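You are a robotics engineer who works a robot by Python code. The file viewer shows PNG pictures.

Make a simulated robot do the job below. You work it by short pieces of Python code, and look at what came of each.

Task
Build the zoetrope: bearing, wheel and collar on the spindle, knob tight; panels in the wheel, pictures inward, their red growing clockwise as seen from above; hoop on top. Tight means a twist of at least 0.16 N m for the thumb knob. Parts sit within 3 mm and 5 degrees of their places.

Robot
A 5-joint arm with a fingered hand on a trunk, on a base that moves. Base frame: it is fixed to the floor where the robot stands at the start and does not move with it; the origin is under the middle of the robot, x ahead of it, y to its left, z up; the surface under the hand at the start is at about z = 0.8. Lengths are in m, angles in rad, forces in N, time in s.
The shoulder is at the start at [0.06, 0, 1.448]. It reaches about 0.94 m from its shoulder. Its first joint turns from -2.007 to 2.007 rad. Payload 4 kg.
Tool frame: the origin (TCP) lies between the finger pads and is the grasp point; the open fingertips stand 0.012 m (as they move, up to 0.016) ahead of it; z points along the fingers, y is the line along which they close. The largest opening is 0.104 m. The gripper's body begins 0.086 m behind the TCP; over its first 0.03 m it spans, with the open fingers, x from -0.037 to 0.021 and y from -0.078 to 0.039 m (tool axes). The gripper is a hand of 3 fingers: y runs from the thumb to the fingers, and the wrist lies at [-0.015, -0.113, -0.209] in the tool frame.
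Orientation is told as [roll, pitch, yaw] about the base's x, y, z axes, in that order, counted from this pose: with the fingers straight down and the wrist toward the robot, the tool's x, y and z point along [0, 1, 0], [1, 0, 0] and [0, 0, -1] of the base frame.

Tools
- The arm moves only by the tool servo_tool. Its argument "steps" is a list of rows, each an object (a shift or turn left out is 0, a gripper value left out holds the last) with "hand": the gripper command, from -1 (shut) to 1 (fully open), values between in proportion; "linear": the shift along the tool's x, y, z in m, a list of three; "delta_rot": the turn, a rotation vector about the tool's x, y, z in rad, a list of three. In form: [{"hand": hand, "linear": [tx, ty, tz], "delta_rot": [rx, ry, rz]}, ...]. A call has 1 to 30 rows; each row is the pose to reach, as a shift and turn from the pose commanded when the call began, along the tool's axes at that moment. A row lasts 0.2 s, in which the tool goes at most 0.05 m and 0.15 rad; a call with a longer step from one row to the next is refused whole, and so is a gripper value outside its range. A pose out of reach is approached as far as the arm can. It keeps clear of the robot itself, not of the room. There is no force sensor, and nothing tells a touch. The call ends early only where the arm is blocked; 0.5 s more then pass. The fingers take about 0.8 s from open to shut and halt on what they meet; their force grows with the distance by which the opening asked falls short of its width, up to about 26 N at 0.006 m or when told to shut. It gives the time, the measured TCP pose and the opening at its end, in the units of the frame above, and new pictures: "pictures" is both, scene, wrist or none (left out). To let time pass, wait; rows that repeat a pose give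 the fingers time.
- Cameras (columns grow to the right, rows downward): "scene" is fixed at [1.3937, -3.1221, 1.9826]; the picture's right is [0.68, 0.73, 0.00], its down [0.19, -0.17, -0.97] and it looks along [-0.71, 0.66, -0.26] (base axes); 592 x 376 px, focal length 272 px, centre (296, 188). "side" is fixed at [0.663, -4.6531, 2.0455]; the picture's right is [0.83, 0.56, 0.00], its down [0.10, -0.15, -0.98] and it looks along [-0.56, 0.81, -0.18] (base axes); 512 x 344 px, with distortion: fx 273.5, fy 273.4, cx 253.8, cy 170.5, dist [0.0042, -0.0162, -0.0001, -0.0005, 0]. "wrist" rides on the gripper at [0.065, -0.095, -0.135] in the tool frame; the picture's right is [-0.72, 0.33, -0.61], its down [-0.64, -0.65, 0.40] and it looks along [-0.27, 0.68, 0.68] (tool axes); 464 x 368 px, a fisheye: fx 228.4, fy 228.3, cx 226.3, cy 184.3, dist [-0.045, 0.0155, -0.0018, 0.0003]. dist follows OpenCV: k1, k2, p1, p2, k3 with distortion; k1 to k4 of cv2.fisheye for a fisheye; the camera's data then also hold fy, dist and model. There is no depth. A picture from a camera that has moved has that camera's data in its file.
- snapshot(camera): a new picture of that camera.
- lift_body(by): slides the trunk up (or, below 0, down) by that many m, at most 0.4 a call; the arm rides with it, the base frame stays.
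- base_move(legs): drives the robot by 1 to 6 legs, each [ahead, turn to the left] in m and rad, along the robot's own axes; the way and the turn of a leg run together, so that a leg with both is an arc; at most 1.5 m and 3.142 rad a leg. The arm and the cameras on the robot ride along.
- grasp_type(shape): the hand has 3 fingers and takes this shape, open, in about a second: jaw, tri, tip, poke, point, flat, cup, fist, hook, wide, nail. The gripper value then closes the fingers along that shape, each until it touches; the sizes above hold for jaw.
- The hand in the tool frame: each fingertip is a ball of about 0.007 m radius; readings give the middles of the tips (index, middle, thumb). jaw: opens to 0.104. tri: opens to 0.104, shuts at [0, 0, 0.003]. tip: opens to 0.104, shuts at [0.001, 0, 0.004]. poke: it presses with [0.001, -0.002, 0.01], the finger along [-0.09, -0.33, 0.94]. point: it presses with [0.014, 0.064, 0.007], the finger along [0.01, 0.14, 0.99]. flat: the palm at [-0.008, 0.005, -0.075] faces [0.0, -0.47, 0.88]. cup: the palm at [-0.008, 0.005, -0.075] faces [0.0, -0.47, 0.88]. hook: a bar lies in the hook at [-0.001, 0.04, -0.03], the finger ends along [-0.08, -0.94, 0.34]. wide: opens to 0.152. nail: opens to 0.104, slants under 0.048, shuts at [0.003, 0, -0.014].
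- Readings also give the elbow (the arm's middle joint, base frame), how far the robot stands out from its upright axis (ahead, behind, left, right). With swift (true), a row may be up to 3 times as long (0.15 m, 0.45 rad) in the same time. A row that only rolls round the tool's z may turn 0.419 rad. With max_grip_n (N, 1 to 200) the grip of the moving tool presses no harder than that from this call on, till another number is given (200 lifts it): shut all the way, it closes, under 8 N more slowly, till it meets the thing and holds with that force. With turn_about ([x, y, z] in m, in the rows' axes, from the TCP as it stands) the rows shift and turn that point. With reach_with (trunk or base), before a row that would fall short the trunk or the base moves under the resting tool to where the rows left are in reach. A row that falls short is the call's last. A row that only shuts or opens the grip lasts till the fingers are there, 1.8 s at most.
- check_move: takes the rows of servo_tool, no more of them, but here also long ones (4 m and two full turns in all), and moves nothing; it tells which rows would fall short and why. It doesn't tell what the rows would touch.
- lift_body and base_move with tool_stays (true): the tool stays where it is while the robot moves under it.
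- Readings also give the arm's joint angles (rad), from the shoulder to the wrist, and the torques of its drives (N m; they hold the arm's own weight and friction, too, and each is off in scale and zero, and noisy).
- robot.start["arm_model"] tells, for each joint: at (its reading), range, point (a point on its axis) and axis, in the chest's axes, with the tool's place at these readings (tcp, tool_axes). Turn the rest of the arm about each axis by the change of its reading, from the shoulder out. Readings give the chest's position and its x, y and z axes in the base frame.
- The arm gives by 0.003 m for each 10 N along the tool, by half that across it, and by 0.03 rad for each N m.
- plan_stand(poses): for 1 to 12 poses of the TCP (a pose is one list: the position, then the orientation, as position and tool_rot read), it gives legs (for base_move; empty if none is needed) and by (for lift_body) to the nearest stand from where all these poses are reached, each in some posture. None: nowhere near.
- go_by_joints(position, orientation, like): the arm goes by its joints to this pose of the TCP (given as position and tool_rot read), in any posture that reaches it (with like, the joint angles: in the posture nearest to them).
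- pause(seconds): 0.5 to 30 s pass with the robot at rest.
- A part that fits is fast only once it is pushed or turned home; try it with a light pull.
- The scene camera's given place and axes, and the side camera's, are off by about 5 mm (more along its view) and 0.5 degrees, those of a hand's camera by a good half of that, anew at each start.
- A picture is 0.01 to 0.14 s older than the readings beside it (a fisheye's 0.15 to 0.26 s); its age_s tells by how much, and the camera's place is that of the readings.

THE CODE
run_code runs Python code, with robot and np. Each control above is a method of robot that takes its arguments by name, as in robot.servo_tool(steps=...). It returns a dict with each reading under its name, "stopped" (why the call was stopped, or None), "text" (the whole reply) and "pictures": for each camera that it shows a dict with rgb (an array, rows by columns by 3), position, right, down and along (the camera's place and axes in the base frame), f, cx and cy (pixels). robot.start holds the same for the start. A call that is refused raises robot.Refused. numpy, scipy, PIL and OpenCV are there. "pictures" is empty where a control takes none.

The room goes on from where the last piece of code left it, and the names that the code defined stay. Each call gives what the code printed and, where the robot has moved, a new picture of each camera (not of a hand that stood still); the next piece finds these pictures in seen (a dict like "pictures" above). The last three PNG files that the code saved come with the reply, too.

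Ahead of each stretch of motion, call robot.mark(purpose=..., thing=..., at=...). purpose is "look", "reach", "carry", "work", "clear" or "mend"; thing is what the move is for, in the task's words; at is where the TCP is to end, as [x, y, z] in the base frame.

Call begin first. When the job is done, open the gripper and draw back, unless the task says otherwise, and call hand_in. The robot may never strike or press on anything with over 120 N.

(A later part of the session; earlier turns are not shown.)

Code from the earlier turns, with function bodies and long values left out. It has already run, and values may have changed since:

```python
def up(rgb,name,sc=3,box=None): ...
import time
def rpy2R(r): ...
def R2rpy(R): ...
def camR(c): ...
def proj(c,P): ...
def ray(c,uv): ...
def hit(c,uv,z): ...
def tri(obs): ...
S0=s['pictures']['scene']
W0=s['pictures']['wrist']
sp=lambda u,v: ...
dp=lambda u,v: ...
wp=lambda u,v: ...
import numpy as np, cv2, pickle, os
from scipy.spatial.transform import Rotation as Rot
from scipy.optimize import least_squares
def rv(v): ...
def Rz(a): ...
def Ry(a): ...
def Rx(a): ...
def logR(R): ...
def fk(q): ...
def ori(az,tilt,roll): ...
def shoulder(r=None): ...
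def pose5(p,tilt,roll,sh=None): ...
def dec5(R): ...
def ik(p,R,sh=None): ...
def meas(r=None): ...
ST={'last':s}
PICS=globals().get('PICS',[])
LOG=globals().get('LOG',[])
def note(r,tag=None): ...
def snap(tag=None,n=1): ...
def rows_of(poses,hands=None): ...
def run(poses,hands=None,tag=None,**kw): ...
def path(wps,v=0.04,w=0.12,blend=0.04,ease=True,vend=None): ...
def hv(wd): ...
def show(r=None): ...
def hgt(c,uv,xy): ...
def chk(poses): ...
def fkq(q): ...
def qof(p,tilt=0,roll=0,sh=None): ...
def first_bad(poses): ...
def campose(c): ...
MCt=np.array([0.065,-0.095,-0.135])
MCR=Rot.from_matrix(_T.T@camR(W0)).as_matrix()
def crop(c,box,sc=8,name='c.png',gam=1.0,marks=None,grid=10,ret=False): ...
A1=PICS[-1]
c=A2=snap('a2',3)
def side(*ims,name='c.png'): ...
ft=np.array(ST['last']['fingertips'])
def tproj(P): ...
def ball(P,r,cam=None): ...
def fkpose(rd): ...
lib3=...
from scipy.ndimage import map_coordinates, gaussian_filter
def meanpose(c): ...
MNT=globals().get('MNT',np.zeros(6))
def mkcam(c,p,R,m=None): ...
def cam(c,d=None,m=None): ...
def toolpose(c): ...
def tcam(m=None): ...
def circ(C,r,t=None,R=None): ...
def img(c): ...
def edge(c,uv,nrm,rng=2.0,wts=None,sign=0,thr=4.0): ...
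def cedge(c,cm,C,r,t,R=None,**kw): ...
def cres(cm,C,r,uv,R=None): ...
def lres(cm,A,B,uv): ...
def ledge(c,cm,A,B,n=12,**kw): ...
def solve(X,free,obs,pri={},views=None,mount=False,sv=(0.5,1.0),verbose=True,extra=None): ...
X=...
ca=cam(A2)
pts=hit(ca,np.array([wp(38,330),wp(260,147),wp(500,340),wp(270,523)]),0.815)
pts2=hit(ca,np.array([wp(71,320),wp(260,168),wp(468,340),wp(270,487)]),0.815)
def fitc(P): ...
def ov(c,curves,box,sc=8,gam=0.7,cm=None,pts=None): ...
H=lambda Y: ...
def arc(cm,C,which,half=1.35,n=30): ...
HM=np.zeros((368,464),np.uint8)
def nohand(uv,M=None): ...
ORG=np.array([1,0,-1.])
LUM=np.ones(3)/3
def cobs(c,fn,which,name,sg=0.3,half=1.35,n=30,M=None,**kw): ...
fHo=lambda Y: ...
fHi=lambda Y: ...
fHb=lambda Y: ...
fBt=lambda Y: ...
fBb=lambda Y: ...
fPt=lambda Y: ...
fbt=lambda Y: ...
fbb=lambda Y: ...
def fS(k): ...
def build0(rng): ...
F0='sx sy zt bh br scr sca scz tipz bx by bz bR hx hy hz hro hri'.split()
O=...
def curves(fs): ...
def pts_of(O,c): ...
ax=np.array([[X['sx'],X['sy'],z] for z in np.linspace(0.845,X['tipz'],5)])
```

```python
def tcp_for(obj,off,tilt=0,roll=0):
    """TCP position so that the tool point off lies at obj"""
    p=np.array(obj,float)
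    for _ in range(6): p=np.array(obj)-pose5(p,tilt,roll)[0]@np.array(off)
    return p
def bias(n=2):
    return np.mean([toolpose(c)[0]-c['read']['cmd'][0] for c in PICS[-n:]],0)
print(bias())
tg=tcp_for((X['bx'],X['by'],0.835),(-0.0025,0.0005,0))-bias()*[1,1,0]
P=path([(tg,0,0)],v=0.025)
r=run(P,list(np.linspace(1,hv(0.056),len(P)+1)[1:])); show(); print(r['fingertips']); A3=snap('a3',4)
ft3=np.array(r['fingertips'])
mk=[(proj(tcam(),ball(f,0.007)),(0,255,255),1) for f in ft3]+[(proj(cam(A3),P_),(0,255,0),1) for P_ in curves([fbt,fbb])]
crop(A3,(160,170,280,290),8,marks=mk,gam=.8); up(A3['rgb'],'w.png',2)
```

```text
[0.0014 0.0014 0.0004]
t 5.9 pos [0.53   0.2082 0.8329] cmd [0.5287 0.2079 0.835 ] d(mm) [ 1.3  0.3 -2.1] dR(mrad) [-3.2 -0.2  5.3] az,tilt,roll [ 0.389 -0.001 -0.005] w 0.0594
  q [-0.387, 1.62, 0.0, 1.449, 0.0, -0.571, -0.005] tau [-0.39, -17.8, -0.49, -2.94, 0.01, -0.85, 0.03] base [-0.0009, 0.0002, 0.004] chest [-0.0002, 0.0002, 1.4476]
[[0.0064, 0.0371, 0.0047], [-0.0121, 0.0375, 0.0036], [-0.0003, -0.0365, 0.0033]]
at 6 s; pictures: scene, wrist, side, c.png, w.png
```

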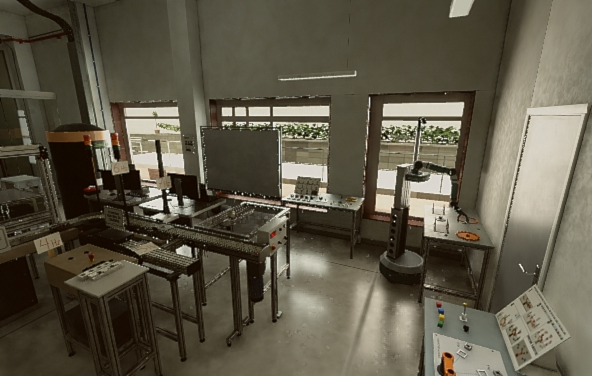

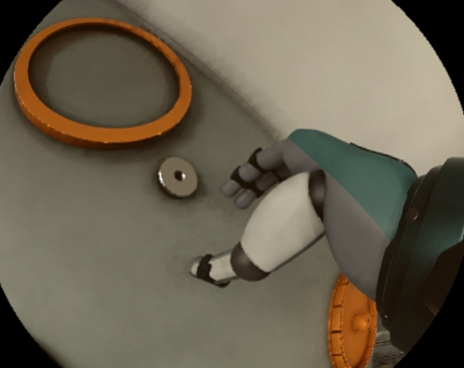

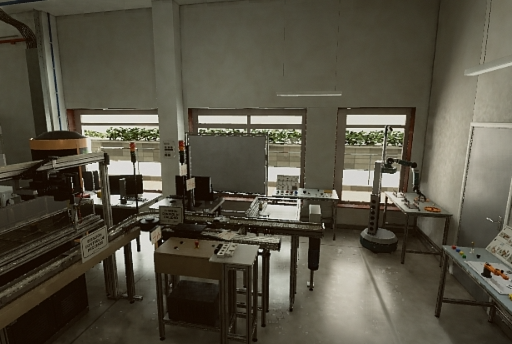

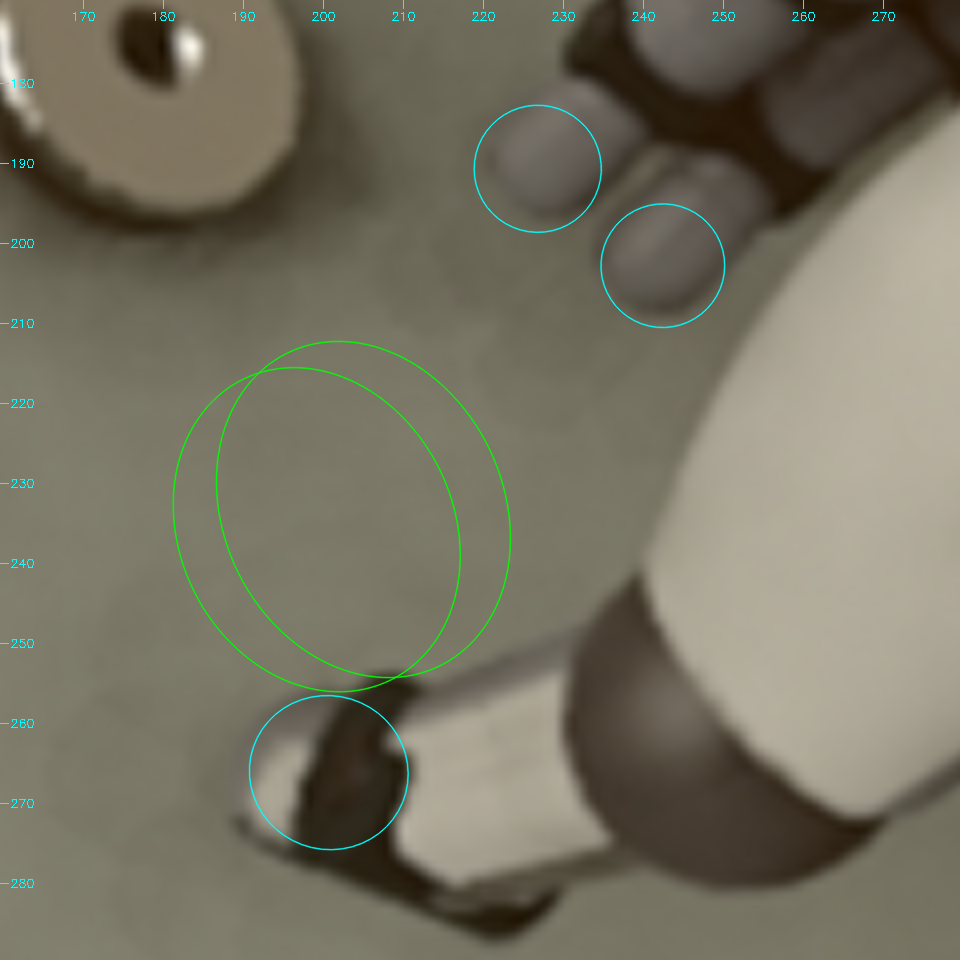

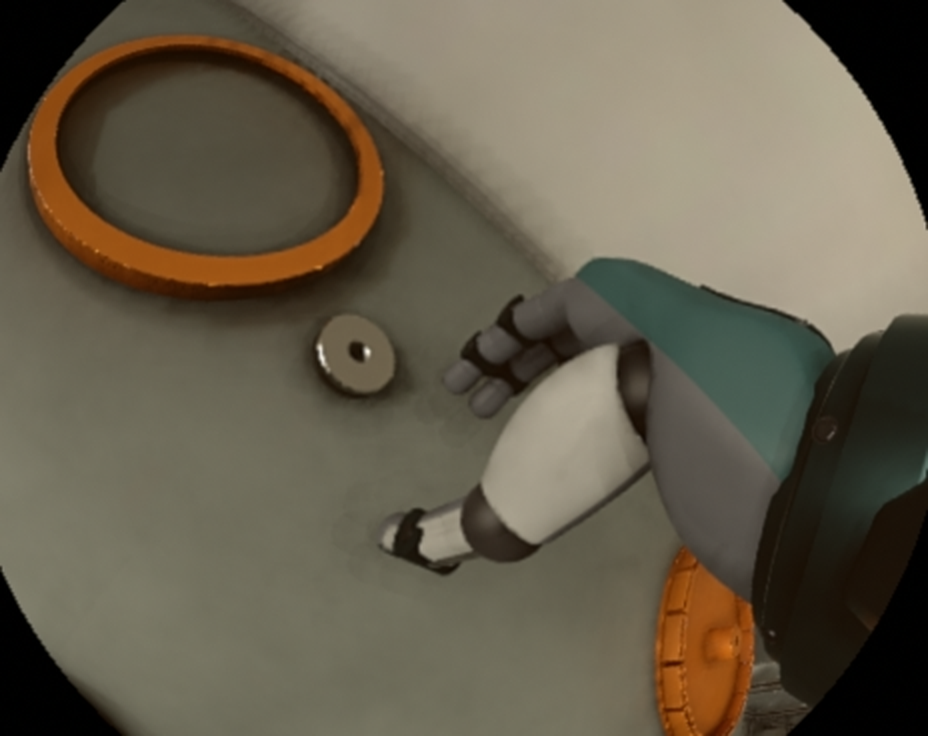

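```python
print(hit(cam(A3),(179.5,175.8),0.81), hit(cam(A2),(173.8,246.4),0.81), proj(cam(A1),[X['bx'],X['by'],X['bz']]))
print(cam(A3)['position'],A3['position'],A3['age_s'])
side(ov(A3,curves([fbt,fbb,fHo,fHi,fHb]),(0,0,280,290),4),name='c1.png')
side(crop(seen['scene'],(420,195,490,250),9,ret=True),crop(S0,(420,195,490,250),9,ret=True),name='c2.png')
print(LOG[-1])
```

```text
[0.541  0.2613 0.81  ] [0.5326 0.207  0.81  ] [232.5275 248.8716]
[0.4172 0.2308 0.9677] [0.4184 0.2317 0.9682] 0.177
{'stopped': None, 'clock': 5.9, 'position': [0.53, 0.2082, 0.8329], 'tool_rot': [-0.003, 0.001, 0.393], 'grip_width': 0.0594, 'shape': 'jaw', 'fingertips': [[0.0064, 0.0371, 0.0047], [-0.0121, 0.0375, 0.0036], [-0.0003, -0.0365, 0.0033]], 'joint angles': [-0.387, 1.62, 0.0, 1.449, 0.0, -0.571, -0.005], 'joint torques': [-0.39, -17.8, -0.49, -2.94, 0.01, -0.85, 0.03], 'elbow': [0.3719, 0.1266, 1.3954], "joints allow a turn about the tool's z of": [0.0, 0.0], 'trunk travel left (down, up)': [-0.961, 0.029], 'robot x, y, heading': [-0.0009, 0.0002, 0.004], 'stands out': [0.6, 0.286, 0.326, 0.326], 'chest position': [-0.0002, 0.0002, 1.4476], 'chest axes': [[1.0, 0.0, 0.0], [0.0, 1.0, -0.0001], [0.0, 0.0001, 1.0]], 'cmd': (array([0.5287, 0.2079, 0.835 ]), array([[-0.378 ,  0.9258,  0.    ],
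       [ 0.9258,  0.378 ,  0.    ],
       [ 0.    ,  0.    , -1.    ]])), 'tag': None}
at 6 s; pictures: c1.png, c2.png
```

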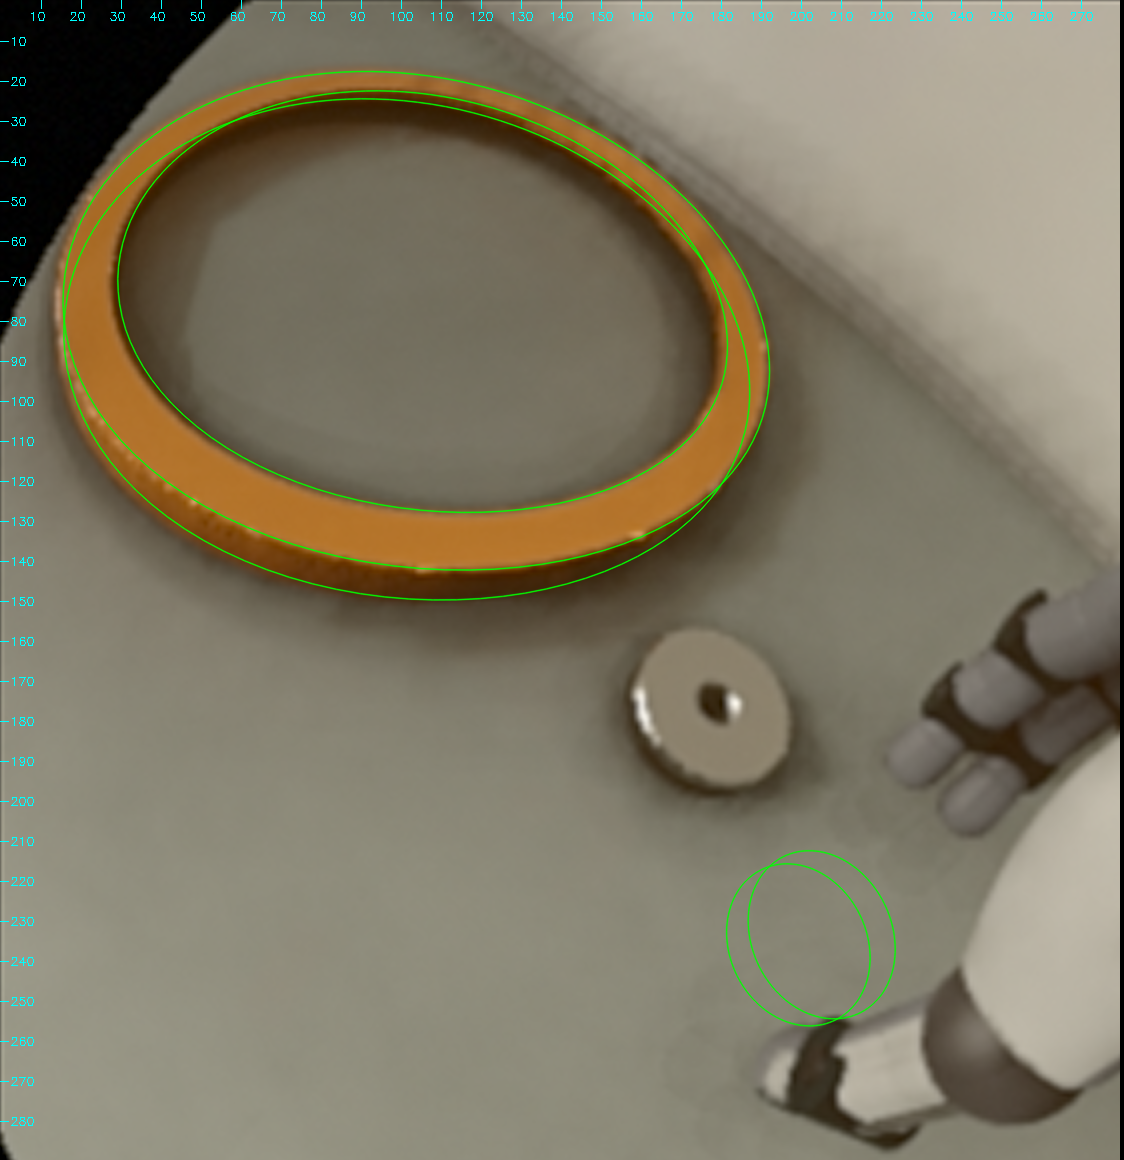

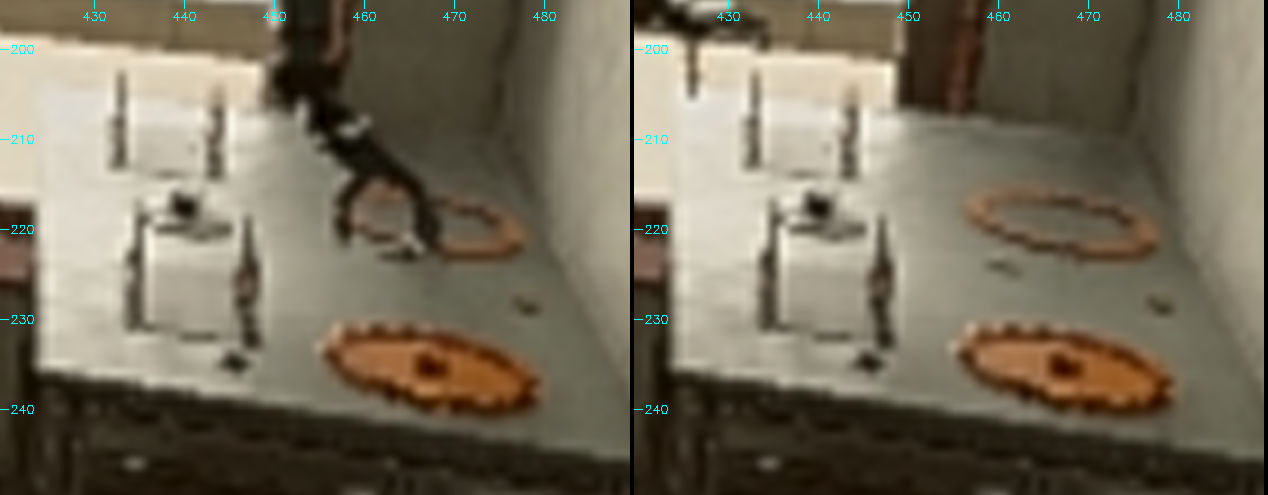

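```python
c=snap('a3b',4); print('change',np.abs(gaussian_filter(c['rgbf'].mean(2)-A3['rgbf'].mean(2),1))[150:205,150:205].max()); PICS.pop()
A3['rgbf']=(A3['rgbf']+c['rgbf'])/2
X.update(b2x=0.540,b2y=0.2613)
fbt2=lambda Y:((Y['b2x'],Y['b2y'],Y['bz']),Y['bR']); fbb2=lambda Y:((Y['b2x'],Y['b2y'],Y['zt']),Y['bR'])
def hoopobs(c,rng=1.5,M=None): return cobs(c,fHo,'far','Ho',wts=ORG,sign=-1,rng=rng,thr=8,M=M)+cobs(c,fHi,'near','Hi',wts=ORG,sign=1,rng=rng,thr=8,M=M)
for rng in (2,1.5):
    O=build0(1.5)+hoopobs(A3,rng)+cobs(A3,fbt2,'all','bt2',wts=LUM,sign=-1,rng=rng,thr=3)
    solve(X,F0+['b2x','b2y'],O,views=[W0,A1,A2,A3],mount=True,verbose=2 if rng==1.5 else 0)
side(ov(A3,curves([fbt2,fbb2]),(150,148,206,204),14,pts=pts_of(O,A3)),name='c1.png')
print(bias())
```

```text
change 15.57109
cost 47.7 sx=309.0(0.8) sy=191.4(0.7) zt=801.0(1.1) bh=6.0(0.6) br=60.1(0.2) scr=45.6(0.3) sca=1188.1(5.7) scz=810.8(1.1) tipz=910.3(1.2) bx=530.5(1.3) by=207.2(0.7) bz=811.0(1.8) bR=18.7(0.2) hx=532.5(1.3) hy=410.6(0.9) hz=812.6(1.1) hro=106.3(0.4) hri=91.5(0.3) b2x=540.0(1.6) b2y=261.6(0.7)
mount [-0.95 -0.8   0.3   5.72  2.15 -0.02] [0.56 0.88 0.87 1.47 1.16 2.48]
start/Ho:0.16n15; start/Hi:0.08n16; start/Hb:0.58n11; a1/Ho:0.13n22; a1/Hi:0.12n30; a1/Hb:0.59n26; a2/Ho:0.10n30; a2/Hi:0.18n30; a2/Hb:0.78n25; a1/Bt:0.20n30; a1/Bb:0.31n29; start/Bt:0.64n13; start/Bb:0.11n13; a2/bt:0.49n58; start/s0:0.05n2; start/s1:0.24n2; a1/s0:0.17n2; a1/s1:0.05n2; a1/s2:0.12n2; a1/s3:0.17n2; start/tip:0.67n2; a1/tip:0.57n2; start/b:0.27n2; a2/b:0.61n2; -/idx:0.37n2; -/mid:0.52n2; -/th:0.44n2; a3/Ho:0.09n27; a3/Hi:0.18n30; a3/bt2:0.39n60
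start [ 0.1 -0.3  0.1 -0.1  0.  -0.1]; a1 [-0.1  0.6 -0.   0.7 -0.3  0.1]; a2 [-0.7 -0.4 -0.1 -0.2  0.5  0.6]; a3 [ 0.6  0.  -0.  -0.3  0.2 -0.5]; 
[ 0.0015  0.0006 -0.0015]
at 6 s; pictures: c1.png
```

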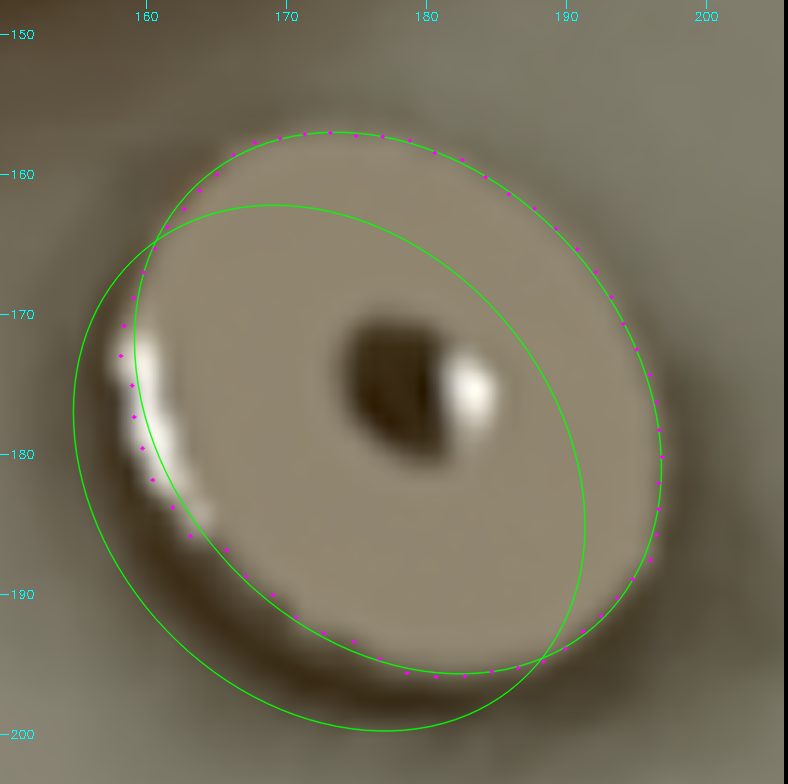

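```python
robot.mark(purpose='reach',thing='bearing',at=[0.540,0.262,0.812])
tg=tcp_for((X['b2x'],X['b2y'],0.829),(-0.0028,0.0005,0))-np.array([0.0013,0.0005,-0.001])
P=path([(tg,0,0)],v=0.025)
r=run(P); show(); print(r['fingertips']); A4=snap('a4',4)
ft3=np.array(r['fingertips'])
mk=[(proj(tcam(),ball(f,0.007)),(0,255,255),1) for f in ft3]+[(proj(cam(A4),P_),(0,255,0),1) for P_ in curves([fbt2,fbb2])]
crop(A4,(160,170,280,290),7,marks=mk,gam=.8)
```

```text
t 7.2 pos [0.5365 0.2628 0.8278] cmd [0.537  0.2633 0.83  ] d(mm) [-0.5 -0.5 -2.2] dR(mrad) [-3.2  1.7  1.7] az,tilt,roll [ 0.475 -0.003 -0.003] w 0.0557
  q [-0.476, 1.658, 0.0, 1.314, 0.0, -0.476, -0.002] tau [-0.03, -18.55, -0.63, -3.67, 0.02, -0.84, 0.01] base [-0.0009, 0.0002, 0.004] chest [-0.0002, 0.0004, 1.4476]
[[0.0061, 0.0344, 0.0037], [-0.0106, 0.0353, 0.0037], [0.0001, -0.0357, 0.0031]]
at 7 s; pictures: scene, wrist, side, c.png
```

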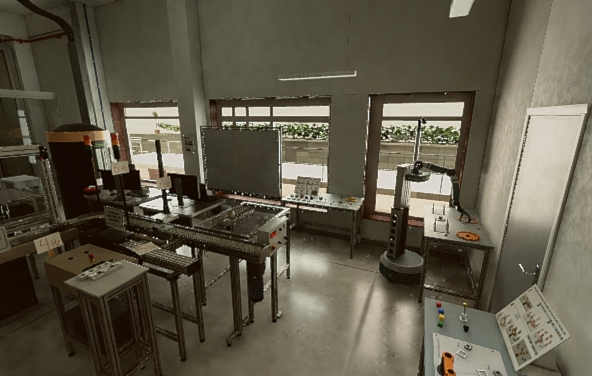

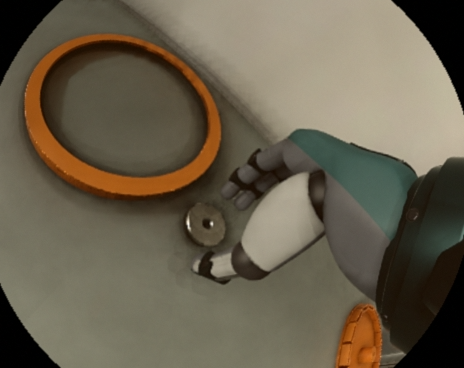

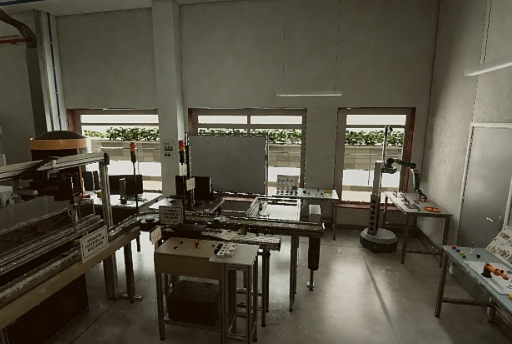

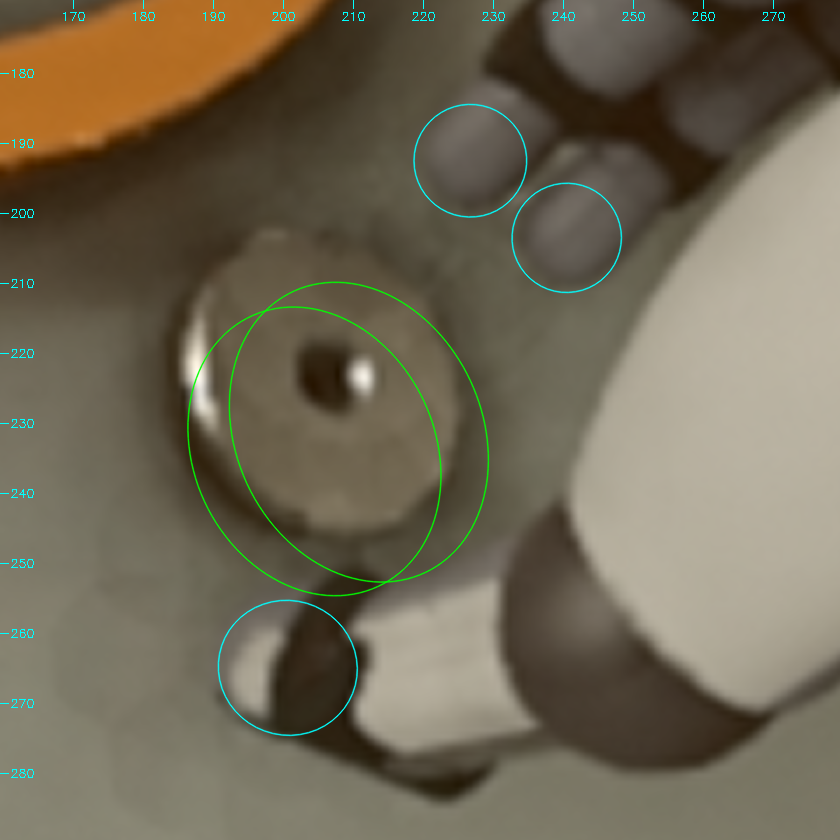

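```python
time.sleep(1.0)
c=snap('a4b',4); PICS.pop()
X.update(b3x=0.541,b3y=0.269)
fbt3=lambda Y:((Y['b3x'],Y['b3y'],Y['bz']),Y['bR']); fbb3=lambda Y:((Y['b3x'],Y['b3y'],Y['zt']),Y['bR'])
print(hit(cam(A4),(207.3,223.3),0.8105)); X['b3x'],X['b3y']=hit(cam(A4),(207.3,223.3),0.8105)[:2]
O0=build0(1.5)+hoopobs(A3)
for rng in (2,1.5):
    O=O0+hoopobs(A4,rng)+cobs(A4,fbt3,'all','bt3',wts=LUM,sign=-1,rng=rng,thr=3)
    solve(X,F0+['b3x','b3y'],O,views=[W0,A1,A2,A3,A4],mount=True,verbose=1 if rng==1.5 else 0)
c['mp']=A4['mp']; c['d']=A4['d']
side(ov(A4,curves([fbt3,fbb3]),(178,195,234,251),11,pts=pts_of(O,A4)),ov(c,curves([fbt3,fbb3]),(178,195,234,251),11),name='c1.png')
print(bias(1),A4['d'])
```

```text
[0.5403 0.2689 0.8105]
cost 59.9 sx=308.4(0.8) sy=191.2(0.7) zt=801.6(1.0) bh=5.9(0.6) br=60.0(0.2) scr=45.6(0.3) sca=1190.5(5.6) scz=811.4(1.1) tipz=910.7(1.2) bx=529.4(1.2) by=207.6(0.7) bz=811.7(1.8) bR=18.7(0.2) hx=531.0(1.2) hy=410.7(0.9) hz=813.1(1.0) hro=106.1(0.4) hri=91.3(0.3) b3x=539.8(1.5) b3y=268.5(0.7)
mount [-1.15 -1.16 -0.03  6.23  2.54 -2.3 ] [0.55 0.87 0.87 1.3  1.04 2.35]
[ 0.0012 -0.0013 -0.0019] [ 1.1451 -0.7192  0.2068 -0.0713 -0.3329 -0.66  ]
at 7 s; pictures: c1.png
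```

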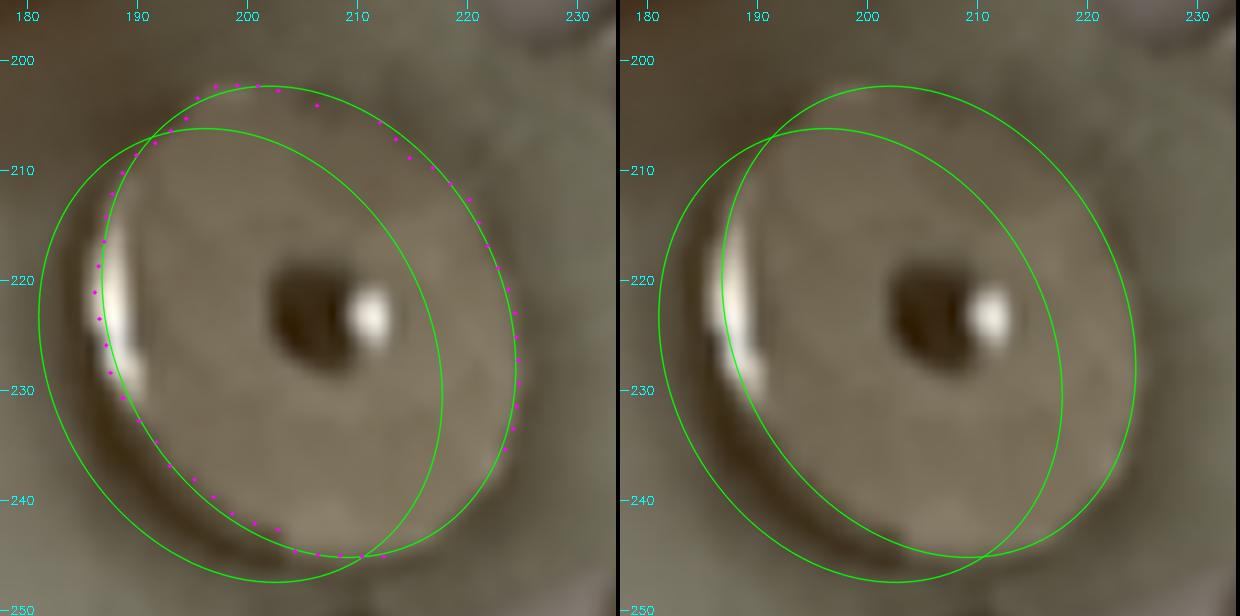

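```python
tg=tcp_for((0.5408,0.2686,0.8122),(-0.0025,0.0003,0))-np.array([0.0008,-0.0005,-0.0017])
P=path([(tg*[1,1,0]+[0,0,0.822],0,0),(tg,0,0)],v=0.012,blend=0.005)
r=run(P); show(); print(r['fingertips']); A5=snap('a5',4)
ft3=np.array(r['fingertips'])
mk=[(proj(tcam(),ball(f,0.007)),(0,255,255),1) for f in ft3]+[(proj(cam(A5),P_),(0,255,0),1) for P_ in curves([fbt3,fbb3])]
crop(A5,(160,170,280,290),7,marks=mk,gam=.8); print(toolpose(A5)[0])
```

```text
t 8.2 pos [0.5397 0.2729 0.8136] cmd [0.5386 0.2712 0.8139] d(mm) [ 1.1  1.7 -0.3] dR(mrad) [-2.3  2.2 -0.3] az,tilt,roll [ 0.486 -0.003 -0.002] w 0.0557
  q [-0.489, 1.712, 0.0, 1.229, 0.0, -0.445, 0.0] tau [0.22, -18.31, -0.89, -3.76, 0.01, -0.87, -0.02] base [-0.0009, 0.0002, 0.004] chest [-0.0002, 0.0003, 1.4476]
[[0.0061, 0.0344, 0.0037], [-0.0106, 0.0353, 0.0037], [0.0001, -0.0357, 0.0031]]
[0.5404 0.2726 0.8134]
at 8 s; pictures: scene, wrist, side, c.png
```

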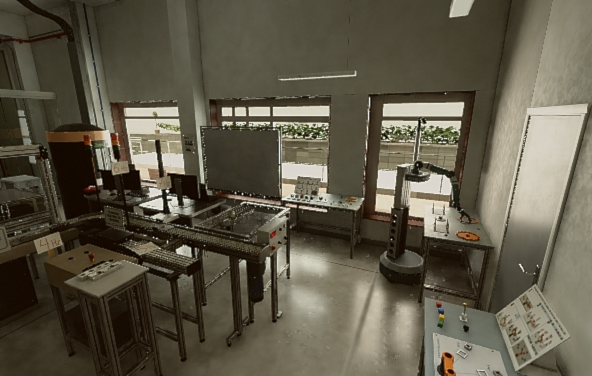

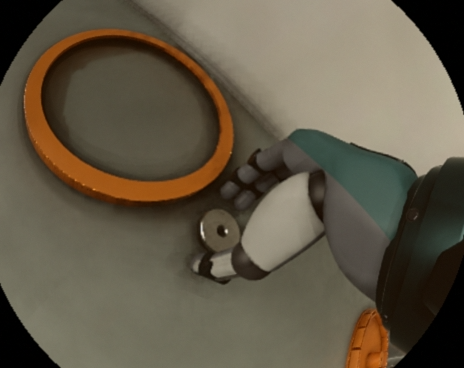

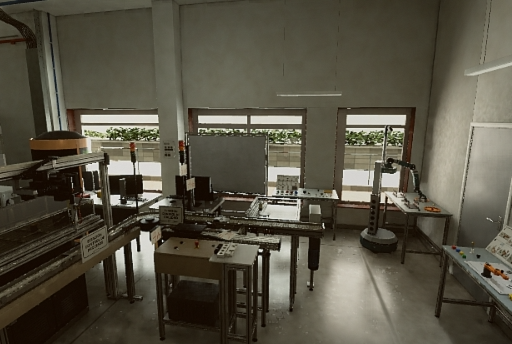

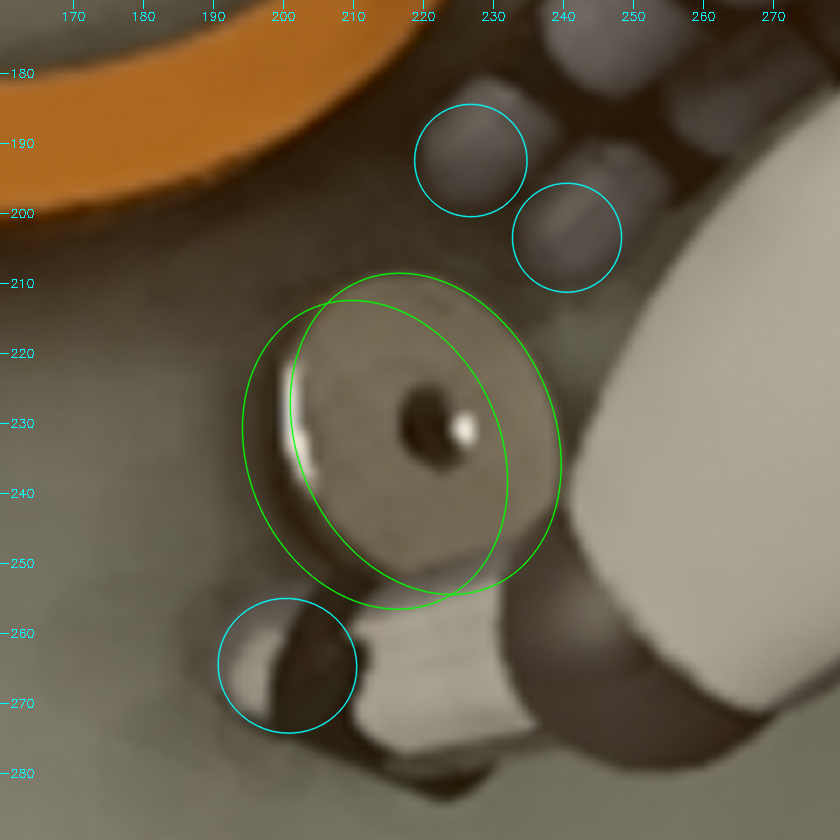

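```python
tg=ST['p']+[0,-0.0012,-0.0022]; R=pose5(tg,0,0)[0]
r=run([(tg,R),(tg,R)],[hv(0.05),-1],max_grip_n=12); show(); print(r['fingertips']); A6=snap('a6',4)
robot.mark(purpose='carry',thing='bearing',at=[0.307,0.193,0.852])
P=path([(tg+[0,0,0.03],0,0)],v=0.015); r=run(P); show(); print(r['fingertips']); A7=snap('a7',4)
side(crop(A6,(180,180,270,280),7,gam=.8,ret=True),crop(A7,(180,180,270,280),7,gam=.8,ret=True))
```

```text
t 9.3 pos [0.5402 0.2706 0.8122] cmd [0.5386 0.27   0.8117] d(mm) [1.6 0.6 0.5] dR(mrad) [ 1.8 -1.3  2.4] az,tilt,roll [0.489 0.002 0.002] w 0.0359
  q [-0.487, 1.716, 0.0, 1.23, 0.0, -0.45, 0.0] tau [-0.03, -17.17, -0.52, -2.82, 0.01, -0.36, -0.04] base [-0.0009, 0.0002, 0.004] chest [-0.0004, 0.0001, 1.4476]
[[0.0059, 0.0249, 0.0041], [-0.0106, 0.0249, 0.0039], [-0.0001, -0.0266, 0.003]]
t 10.5 pos [0.5395 0.2709 0.8411] cmd [0.5386 0.27   0.8417] d(mm) [ 0.9  0.9 -0.6] dR(mrad) [ 1.4 -0.4  2.3] az,tilt,roll [0.489 0.001 0.002] w 0.0308
  q [-0.487, 1.623, 0.0, 1.34, 0.0, -0.466, 0.0] tau [-0.07, -18.48, -0.47, -4.38, 0.03, -0.77, -0.02] base [-0.0009, 0.0002, 0.004] chest [-0.0003, 0.0002, 1.4476]
[[0.0054, 0.0212, 0.0038], [-0.0118, 0.0225, 0.0033], [0.0014, -0.0242, 0.0026]]
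at 10 s; pictures: scene, wrist, side, c.png
```

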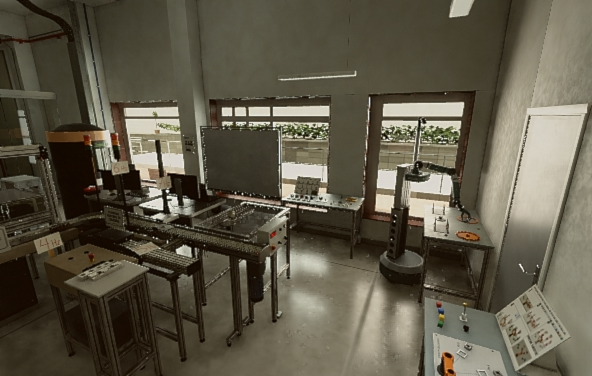

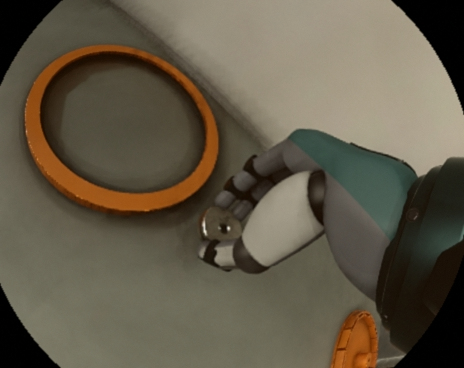

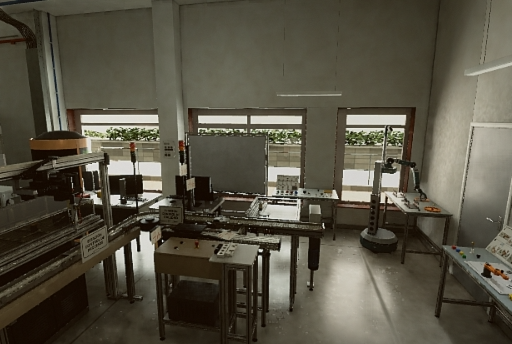

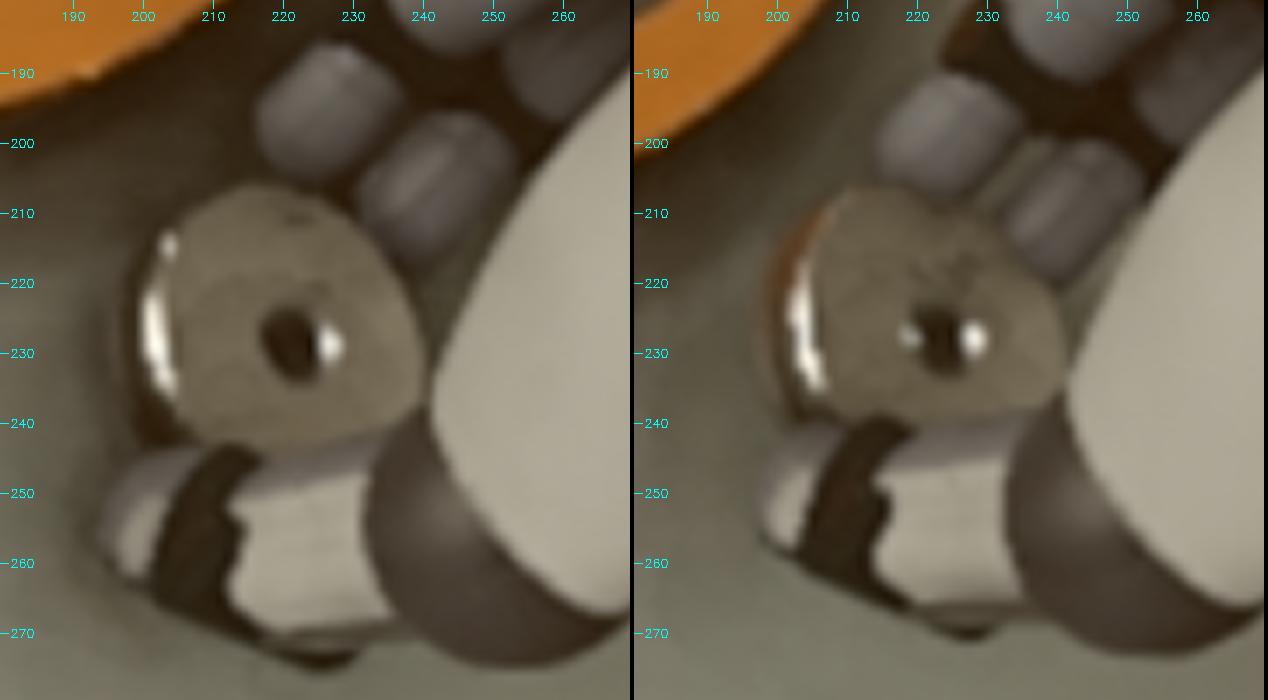

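```python
def Rt(a,b): return rv([a,b,0])
X.update(gx=-0.003,gy=0.0,gz=0.002,ga=0.0,gb=0.0)
fg=lambda Y:(np.array([Y['gx'],Y['gy'],Y['gz']]),Y['bR'],Rt(Y['ga'],Y['gb']))
def tedge(c,fn,t,**kw):
    g=fn(X); return cedge(c,tcam(),np.array(g[0]),g[1],t,*g[2:],**kw)
ims=[]
for c,hole,man in [(A6,(222.3,228.7),[(201.6,230),(202.2,220),(206,210.5),(216,205.8),(226,208.5),(234,216),(239,226),(240.2,235),(204.5,239)]),(A7,(224,228.4),[(203.8,228),(204,218),(208.5,208.8),(214,206.2),(222,207.8),(233,213),(238.5,221),(241.3,230),(206.5,237)])]:
    O=[(None,'c',fg,np.array(man),0.4,'rim'),(None,'p',lambda Y:fg(Y)[0],np.array(hole),0.4,'h')]
    solve(X,'gx gy gz ga gb'.split(),O,verbose=2,pri={'gy':(0,0.002)})
    g=fg(X); ims.append(ov(c,[circ(*g[:2],R=g[2]),circ(g[0]+g[2][:,2]*0.008,g[1],R=g[2]),circ(g[0],0.0045,R=g[2])],(190,195,250,255),11,cm=tcam(),pts=[np.array(man)]))
side(*ims)
```

```text
cost 2.5 gx=-1.9(0.9) gy=-1.8(1.5) gz=-0.2(2.0) ga=-11.2(27.4) gb=9.7(26.0)
-/rim:0.26n9; -/h:0.32n2

cost 3.6 gx=-2.5(0.9) gy=-1.4(1.5) gz=-1.7(2.0) ga=49.6(27.9) gb=-7.1(28.5)
-/rim:0.49n9; -/h:0.23n2
at 10 s; pictures: c.png
```

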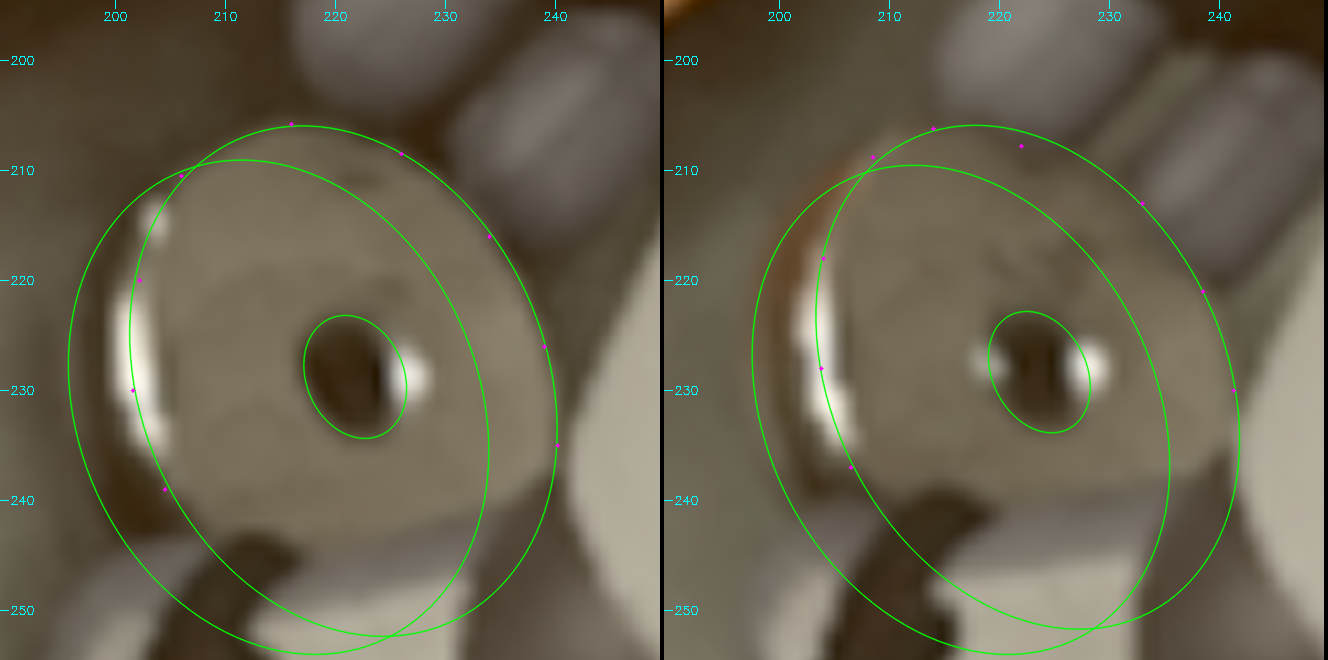

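```python
OFF=np.array([-0.0031,-0.0005,0])
tg=tcp_for((X['sx'],X['sy'],0.953),OFF)-np.array([0.001,0.0005,0])
P=path([((0.50,0.258,0.93),0,0),((0.36,0.21,0.965),0,0),(tg,0,0)],v=0.04,blend=0.06); print(first_bad(P))
r=run(P); show(); print(r['fingertips']); B1=snap('b1',4)
def spindle_curves():
    return curves([fBt,fBb,fPt])+[np.array([[X['sx'],X['sy'],z] for z in np.linspace(0.845,X['tipz'],5)])]
side(ov(B1,spindle_curves(),(100,190,250,320),8,gam=.6))
```

```text
(None, None)
t 12.7 pos [0.3072 0.194  0.9523] cmd [0.306  0.1935 0.953 ] d(mm) [ 1.2  0.5 -0.7] dR(mrad) [-0.2 -1.4  2.5] az,tilt,roll [ 0.619  0.001 -0.002] w 0.029
  q [-0.618, 1.337, 0.0, 2.313, 0.0, -1.155, -0.002] tau [-0.23, -14.0, -1.04, 0.85, 0.04, -0.74, -0.01] base [-0.0009, 0.0002, 0.004] chest [-0.0002, 0.0002, 1.4476]
[[0.0065, 0.0217, 0.0036], [-0.0118, 0.0225, 0.0033], [0.0007, -0.0234, 0.0027]]
at 13 s; pictures: scene, wrist, side, c.png
```

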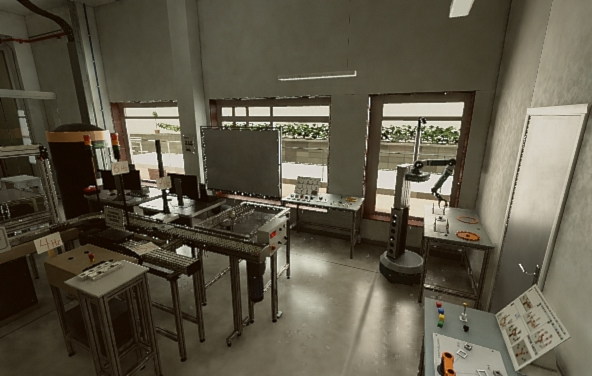

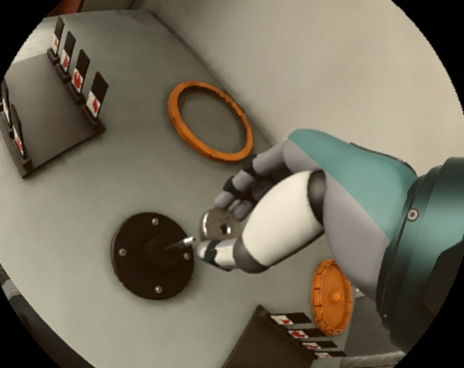

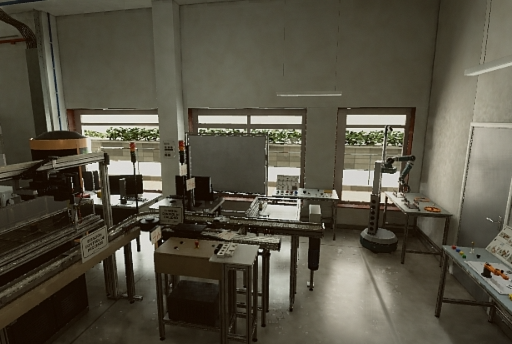

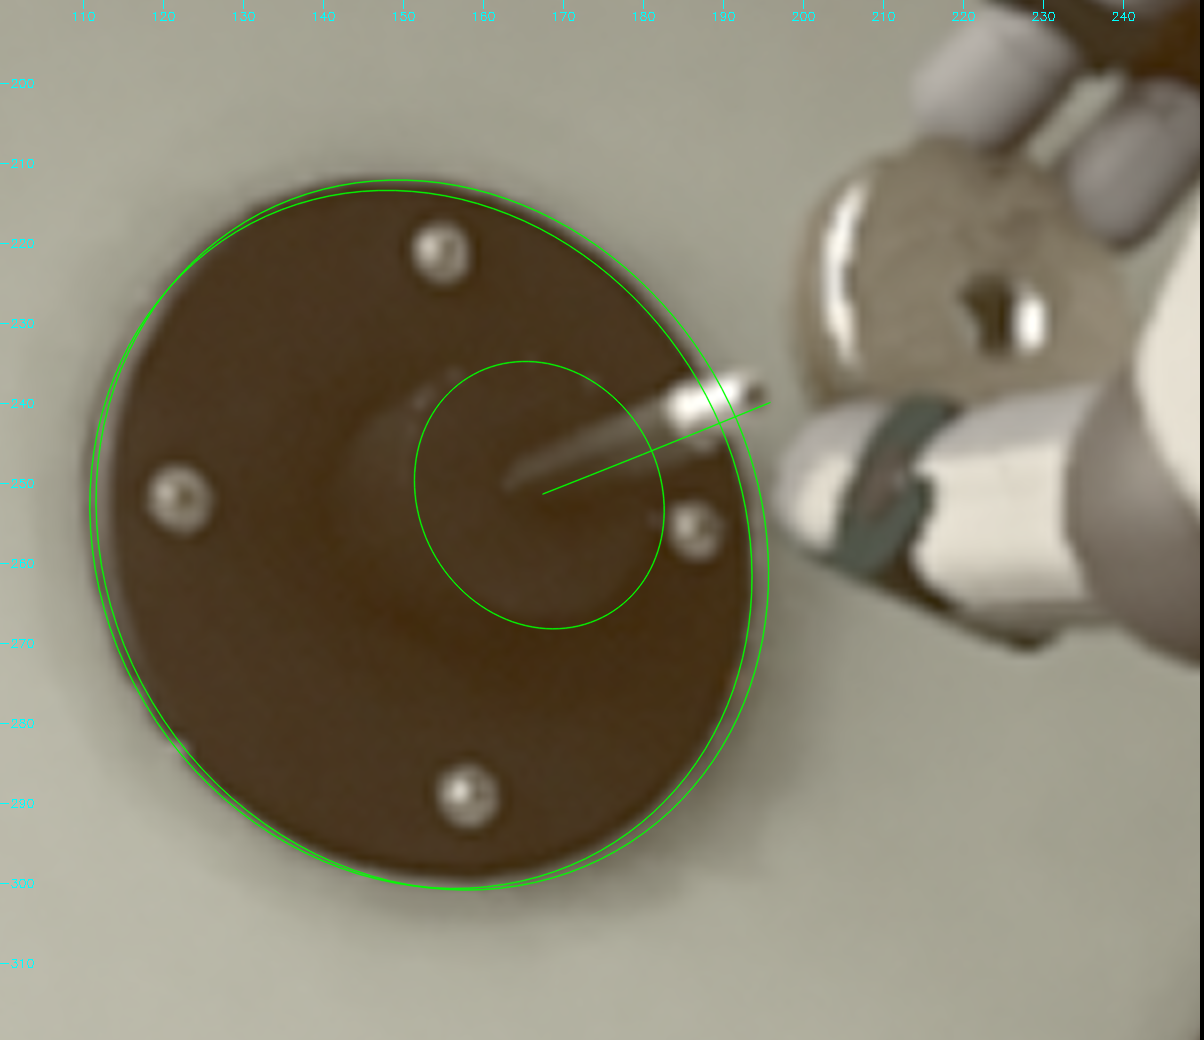

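```python
def blob(c,uv,r=5):
    a=img(c).mean(2); uv=np.array(uv,float)
    t=np.linspace(0,2*np.pi,20,endpoint=False); n=np.stack([np.cos(t),np.sin(t)],-1)
    for _ in range(2):
        e,ok=edge(c,uv+n*r,n,rng=1.5,wts=LUM,sign=-1,thr=3); e=e[ok]
        uv,r=fitc(e)
    return uv,r
def baseobs(c,rng=2,M=None,screws=(0,1,2,3)):
    O=cobs(c,fBt,'far','Bt',wts=LUM,sign=1,rng=rng,M=M)+cobs(c,fBb,'near','Bb',wts=LUM,sign=1,rng=rng,M=M,sg=0.5)
    for k in screws:
        P=fS(k)(X); cm=cam(c); uv=proj(cm,P); r0=0.0048/np.linalg.norm(P-cm['position'])*228
        O.append((c,'p',fS(k),blob(c,uv,r0)[0],0.35,'s%d'%k))
    return O
def handmask(extra):
    M=HM.copy(); cv2.fillPoly(M,[np.array(extra)],1); return M
MB=handmask([(180,228),(196,205),(215,185),(240,150),(260,280),(195,270),(180,250)])
O0=[o for o in build0(1.5)]+hoopobs(A3)+hoopobs(A4)+hoopobs(A5,M=handmask([(215,175),(240,150),(260,280),(190,270)]))+hoopobs(A7,M=MB)
V=[W0,A1,A2,A3,A4,A5,A7,B1]
for rng in (2.5,1.5):
    O=O0+baseobs(B1,rng,M=MB)+hoopobs(B1,rng,M=MB)
    solve(X,F0,O,views=V,mount=True,verbose=2 if rng==1.5 else 0)
p,R=toolpose(B1); print('axis in tool at bearing level',R.T@(np.array([X['sx'],X['sy'],p[2]])-p), p-ST['p'])
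def shaft(cm,r,z0,z1):
    C=np.array([X['sx'],X['sy'],0]); d=C-cm['position']; d[2]=0; d/=np.linalg.norm(d); n=np.array([-d[1],d[0],0])
    return [np.array([C+n*s_*r+[0,0,z] for z in np.linspace(z0,z1,6)]) for s_ in(-1,1)]+[circ(C+[0,0,z1],r),circ(C+[0,0,z0],r)]
side(ov(B1,shaft(cam(B1),0.004,0.845,0.897)+shaft(cam(B1),0.003,0.897,0.91),(150,225,210,265),11,gam=.5),ov(W0,shaft(cam(W0),0.004,0.845,0.897)+shaft(cam(W0),0.003,0.897,0.91),(265,325,325,365),11,gam=.7),name='c1.png')
side(crop(B1,(150,225,210,265),11,gam=.5,ret=True),crop(B1,(190,195,250,255),11,gam=1,ret=True),name='c2.png')
```

```text
cost 75.4 sx=308.7(0.7) sy=191.8(0.6) zt=800.9(0.9) bh=5.7(0.6) br=60.0(0.2) scr=45.5(0.2) sca=1190.5(4.1) scz=810.9(0.9) tipz=910.0(1.2) bx=530.3(1.2) by=207.3(0.6) bz=810.4(1.8) bR=18.6(0.2) hx=532.2(1.1) hy=411.0(0.7) hz=812.1(0.9) hro=106.6(0.3) hri=91.6(0.3)
mount [-1.17 -0.73  0.69  5.25  2.22  0.71] [0.54 0.8  0.8  1.02 0.87 1.92]
start/Ho:0.15n15; start/Hi:0.10n16; start/Hb:0.57n11; a1/Ho:0.15n22; a1/Hi:0.16n30; a1/Hb:0.59n27; a2/Ho:0.13n30; a2/Hi:0.19n30; a2/Hb:0.73n25; a1/Bt:0.22n30; a1/Bb:0.29n29; start/Bt:0.65n13; start/Bb:0.10n13; a2/bt:0.50n58; start/s0:0.13n2; start/s1:0.20n2; a1/s0:0.16n2; a1/s1:0.08n2; a1/s2:0.21n2; a1/s3:0.17n2; start/tip:0.58n2; a1/tip:0.57n2; start/b:0.24n2; a2/b:0.59n2; -/idx:0.44n2; -/mid:0.32n2; -/th:0.43n2; a3/Ho:0.10n27; a3/Hi:0.17n30; a4/Ho:0.10n30; a4/Hi:0.34n30; a5/Ho:0.09n30; a5/Hi:0.28n30; a7/Ho:0.17n30; a7/Hi:0.23n30; b1/Bt:0.15n11; b1/Bb:0.39n28; b1/s0:0.06n2; b1/s1:0.11n2; b1/s2:0.21n2; b1/s3:0.10n2; b1/Ho:0.12n29; b1/Hi:0.17n28
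start [ 0.1 -0.1  0.  -0.1  0.3  0.1]; a1 [-0.5  1.  -0.2  1.1 -0.   0.8]; a2 [-1.3 -0.  -0.   0.1  0.7  1. ]; a3 [ 0.   0.4  0.  -0.2  0.3 -0. ]; a4 [ 1.1 -0.7  0.3 -0.1 -0.3 -0.6]; a5 [-0.2 -0.2  0.5  0.3  0.1  0.1]; a7 [ 0.2  0.2 -1.4 -1.4  0.4 -0.1]; b1 [ 0.5 -0.7  0.8  0.3 -0.9 -1.2]; 
axis in tool at bearing level [-0.0017  0.      0.    ] [ 0.0017 -0.0004  0.0002]
at 13 s; pictures: c1.png, c2.png
```

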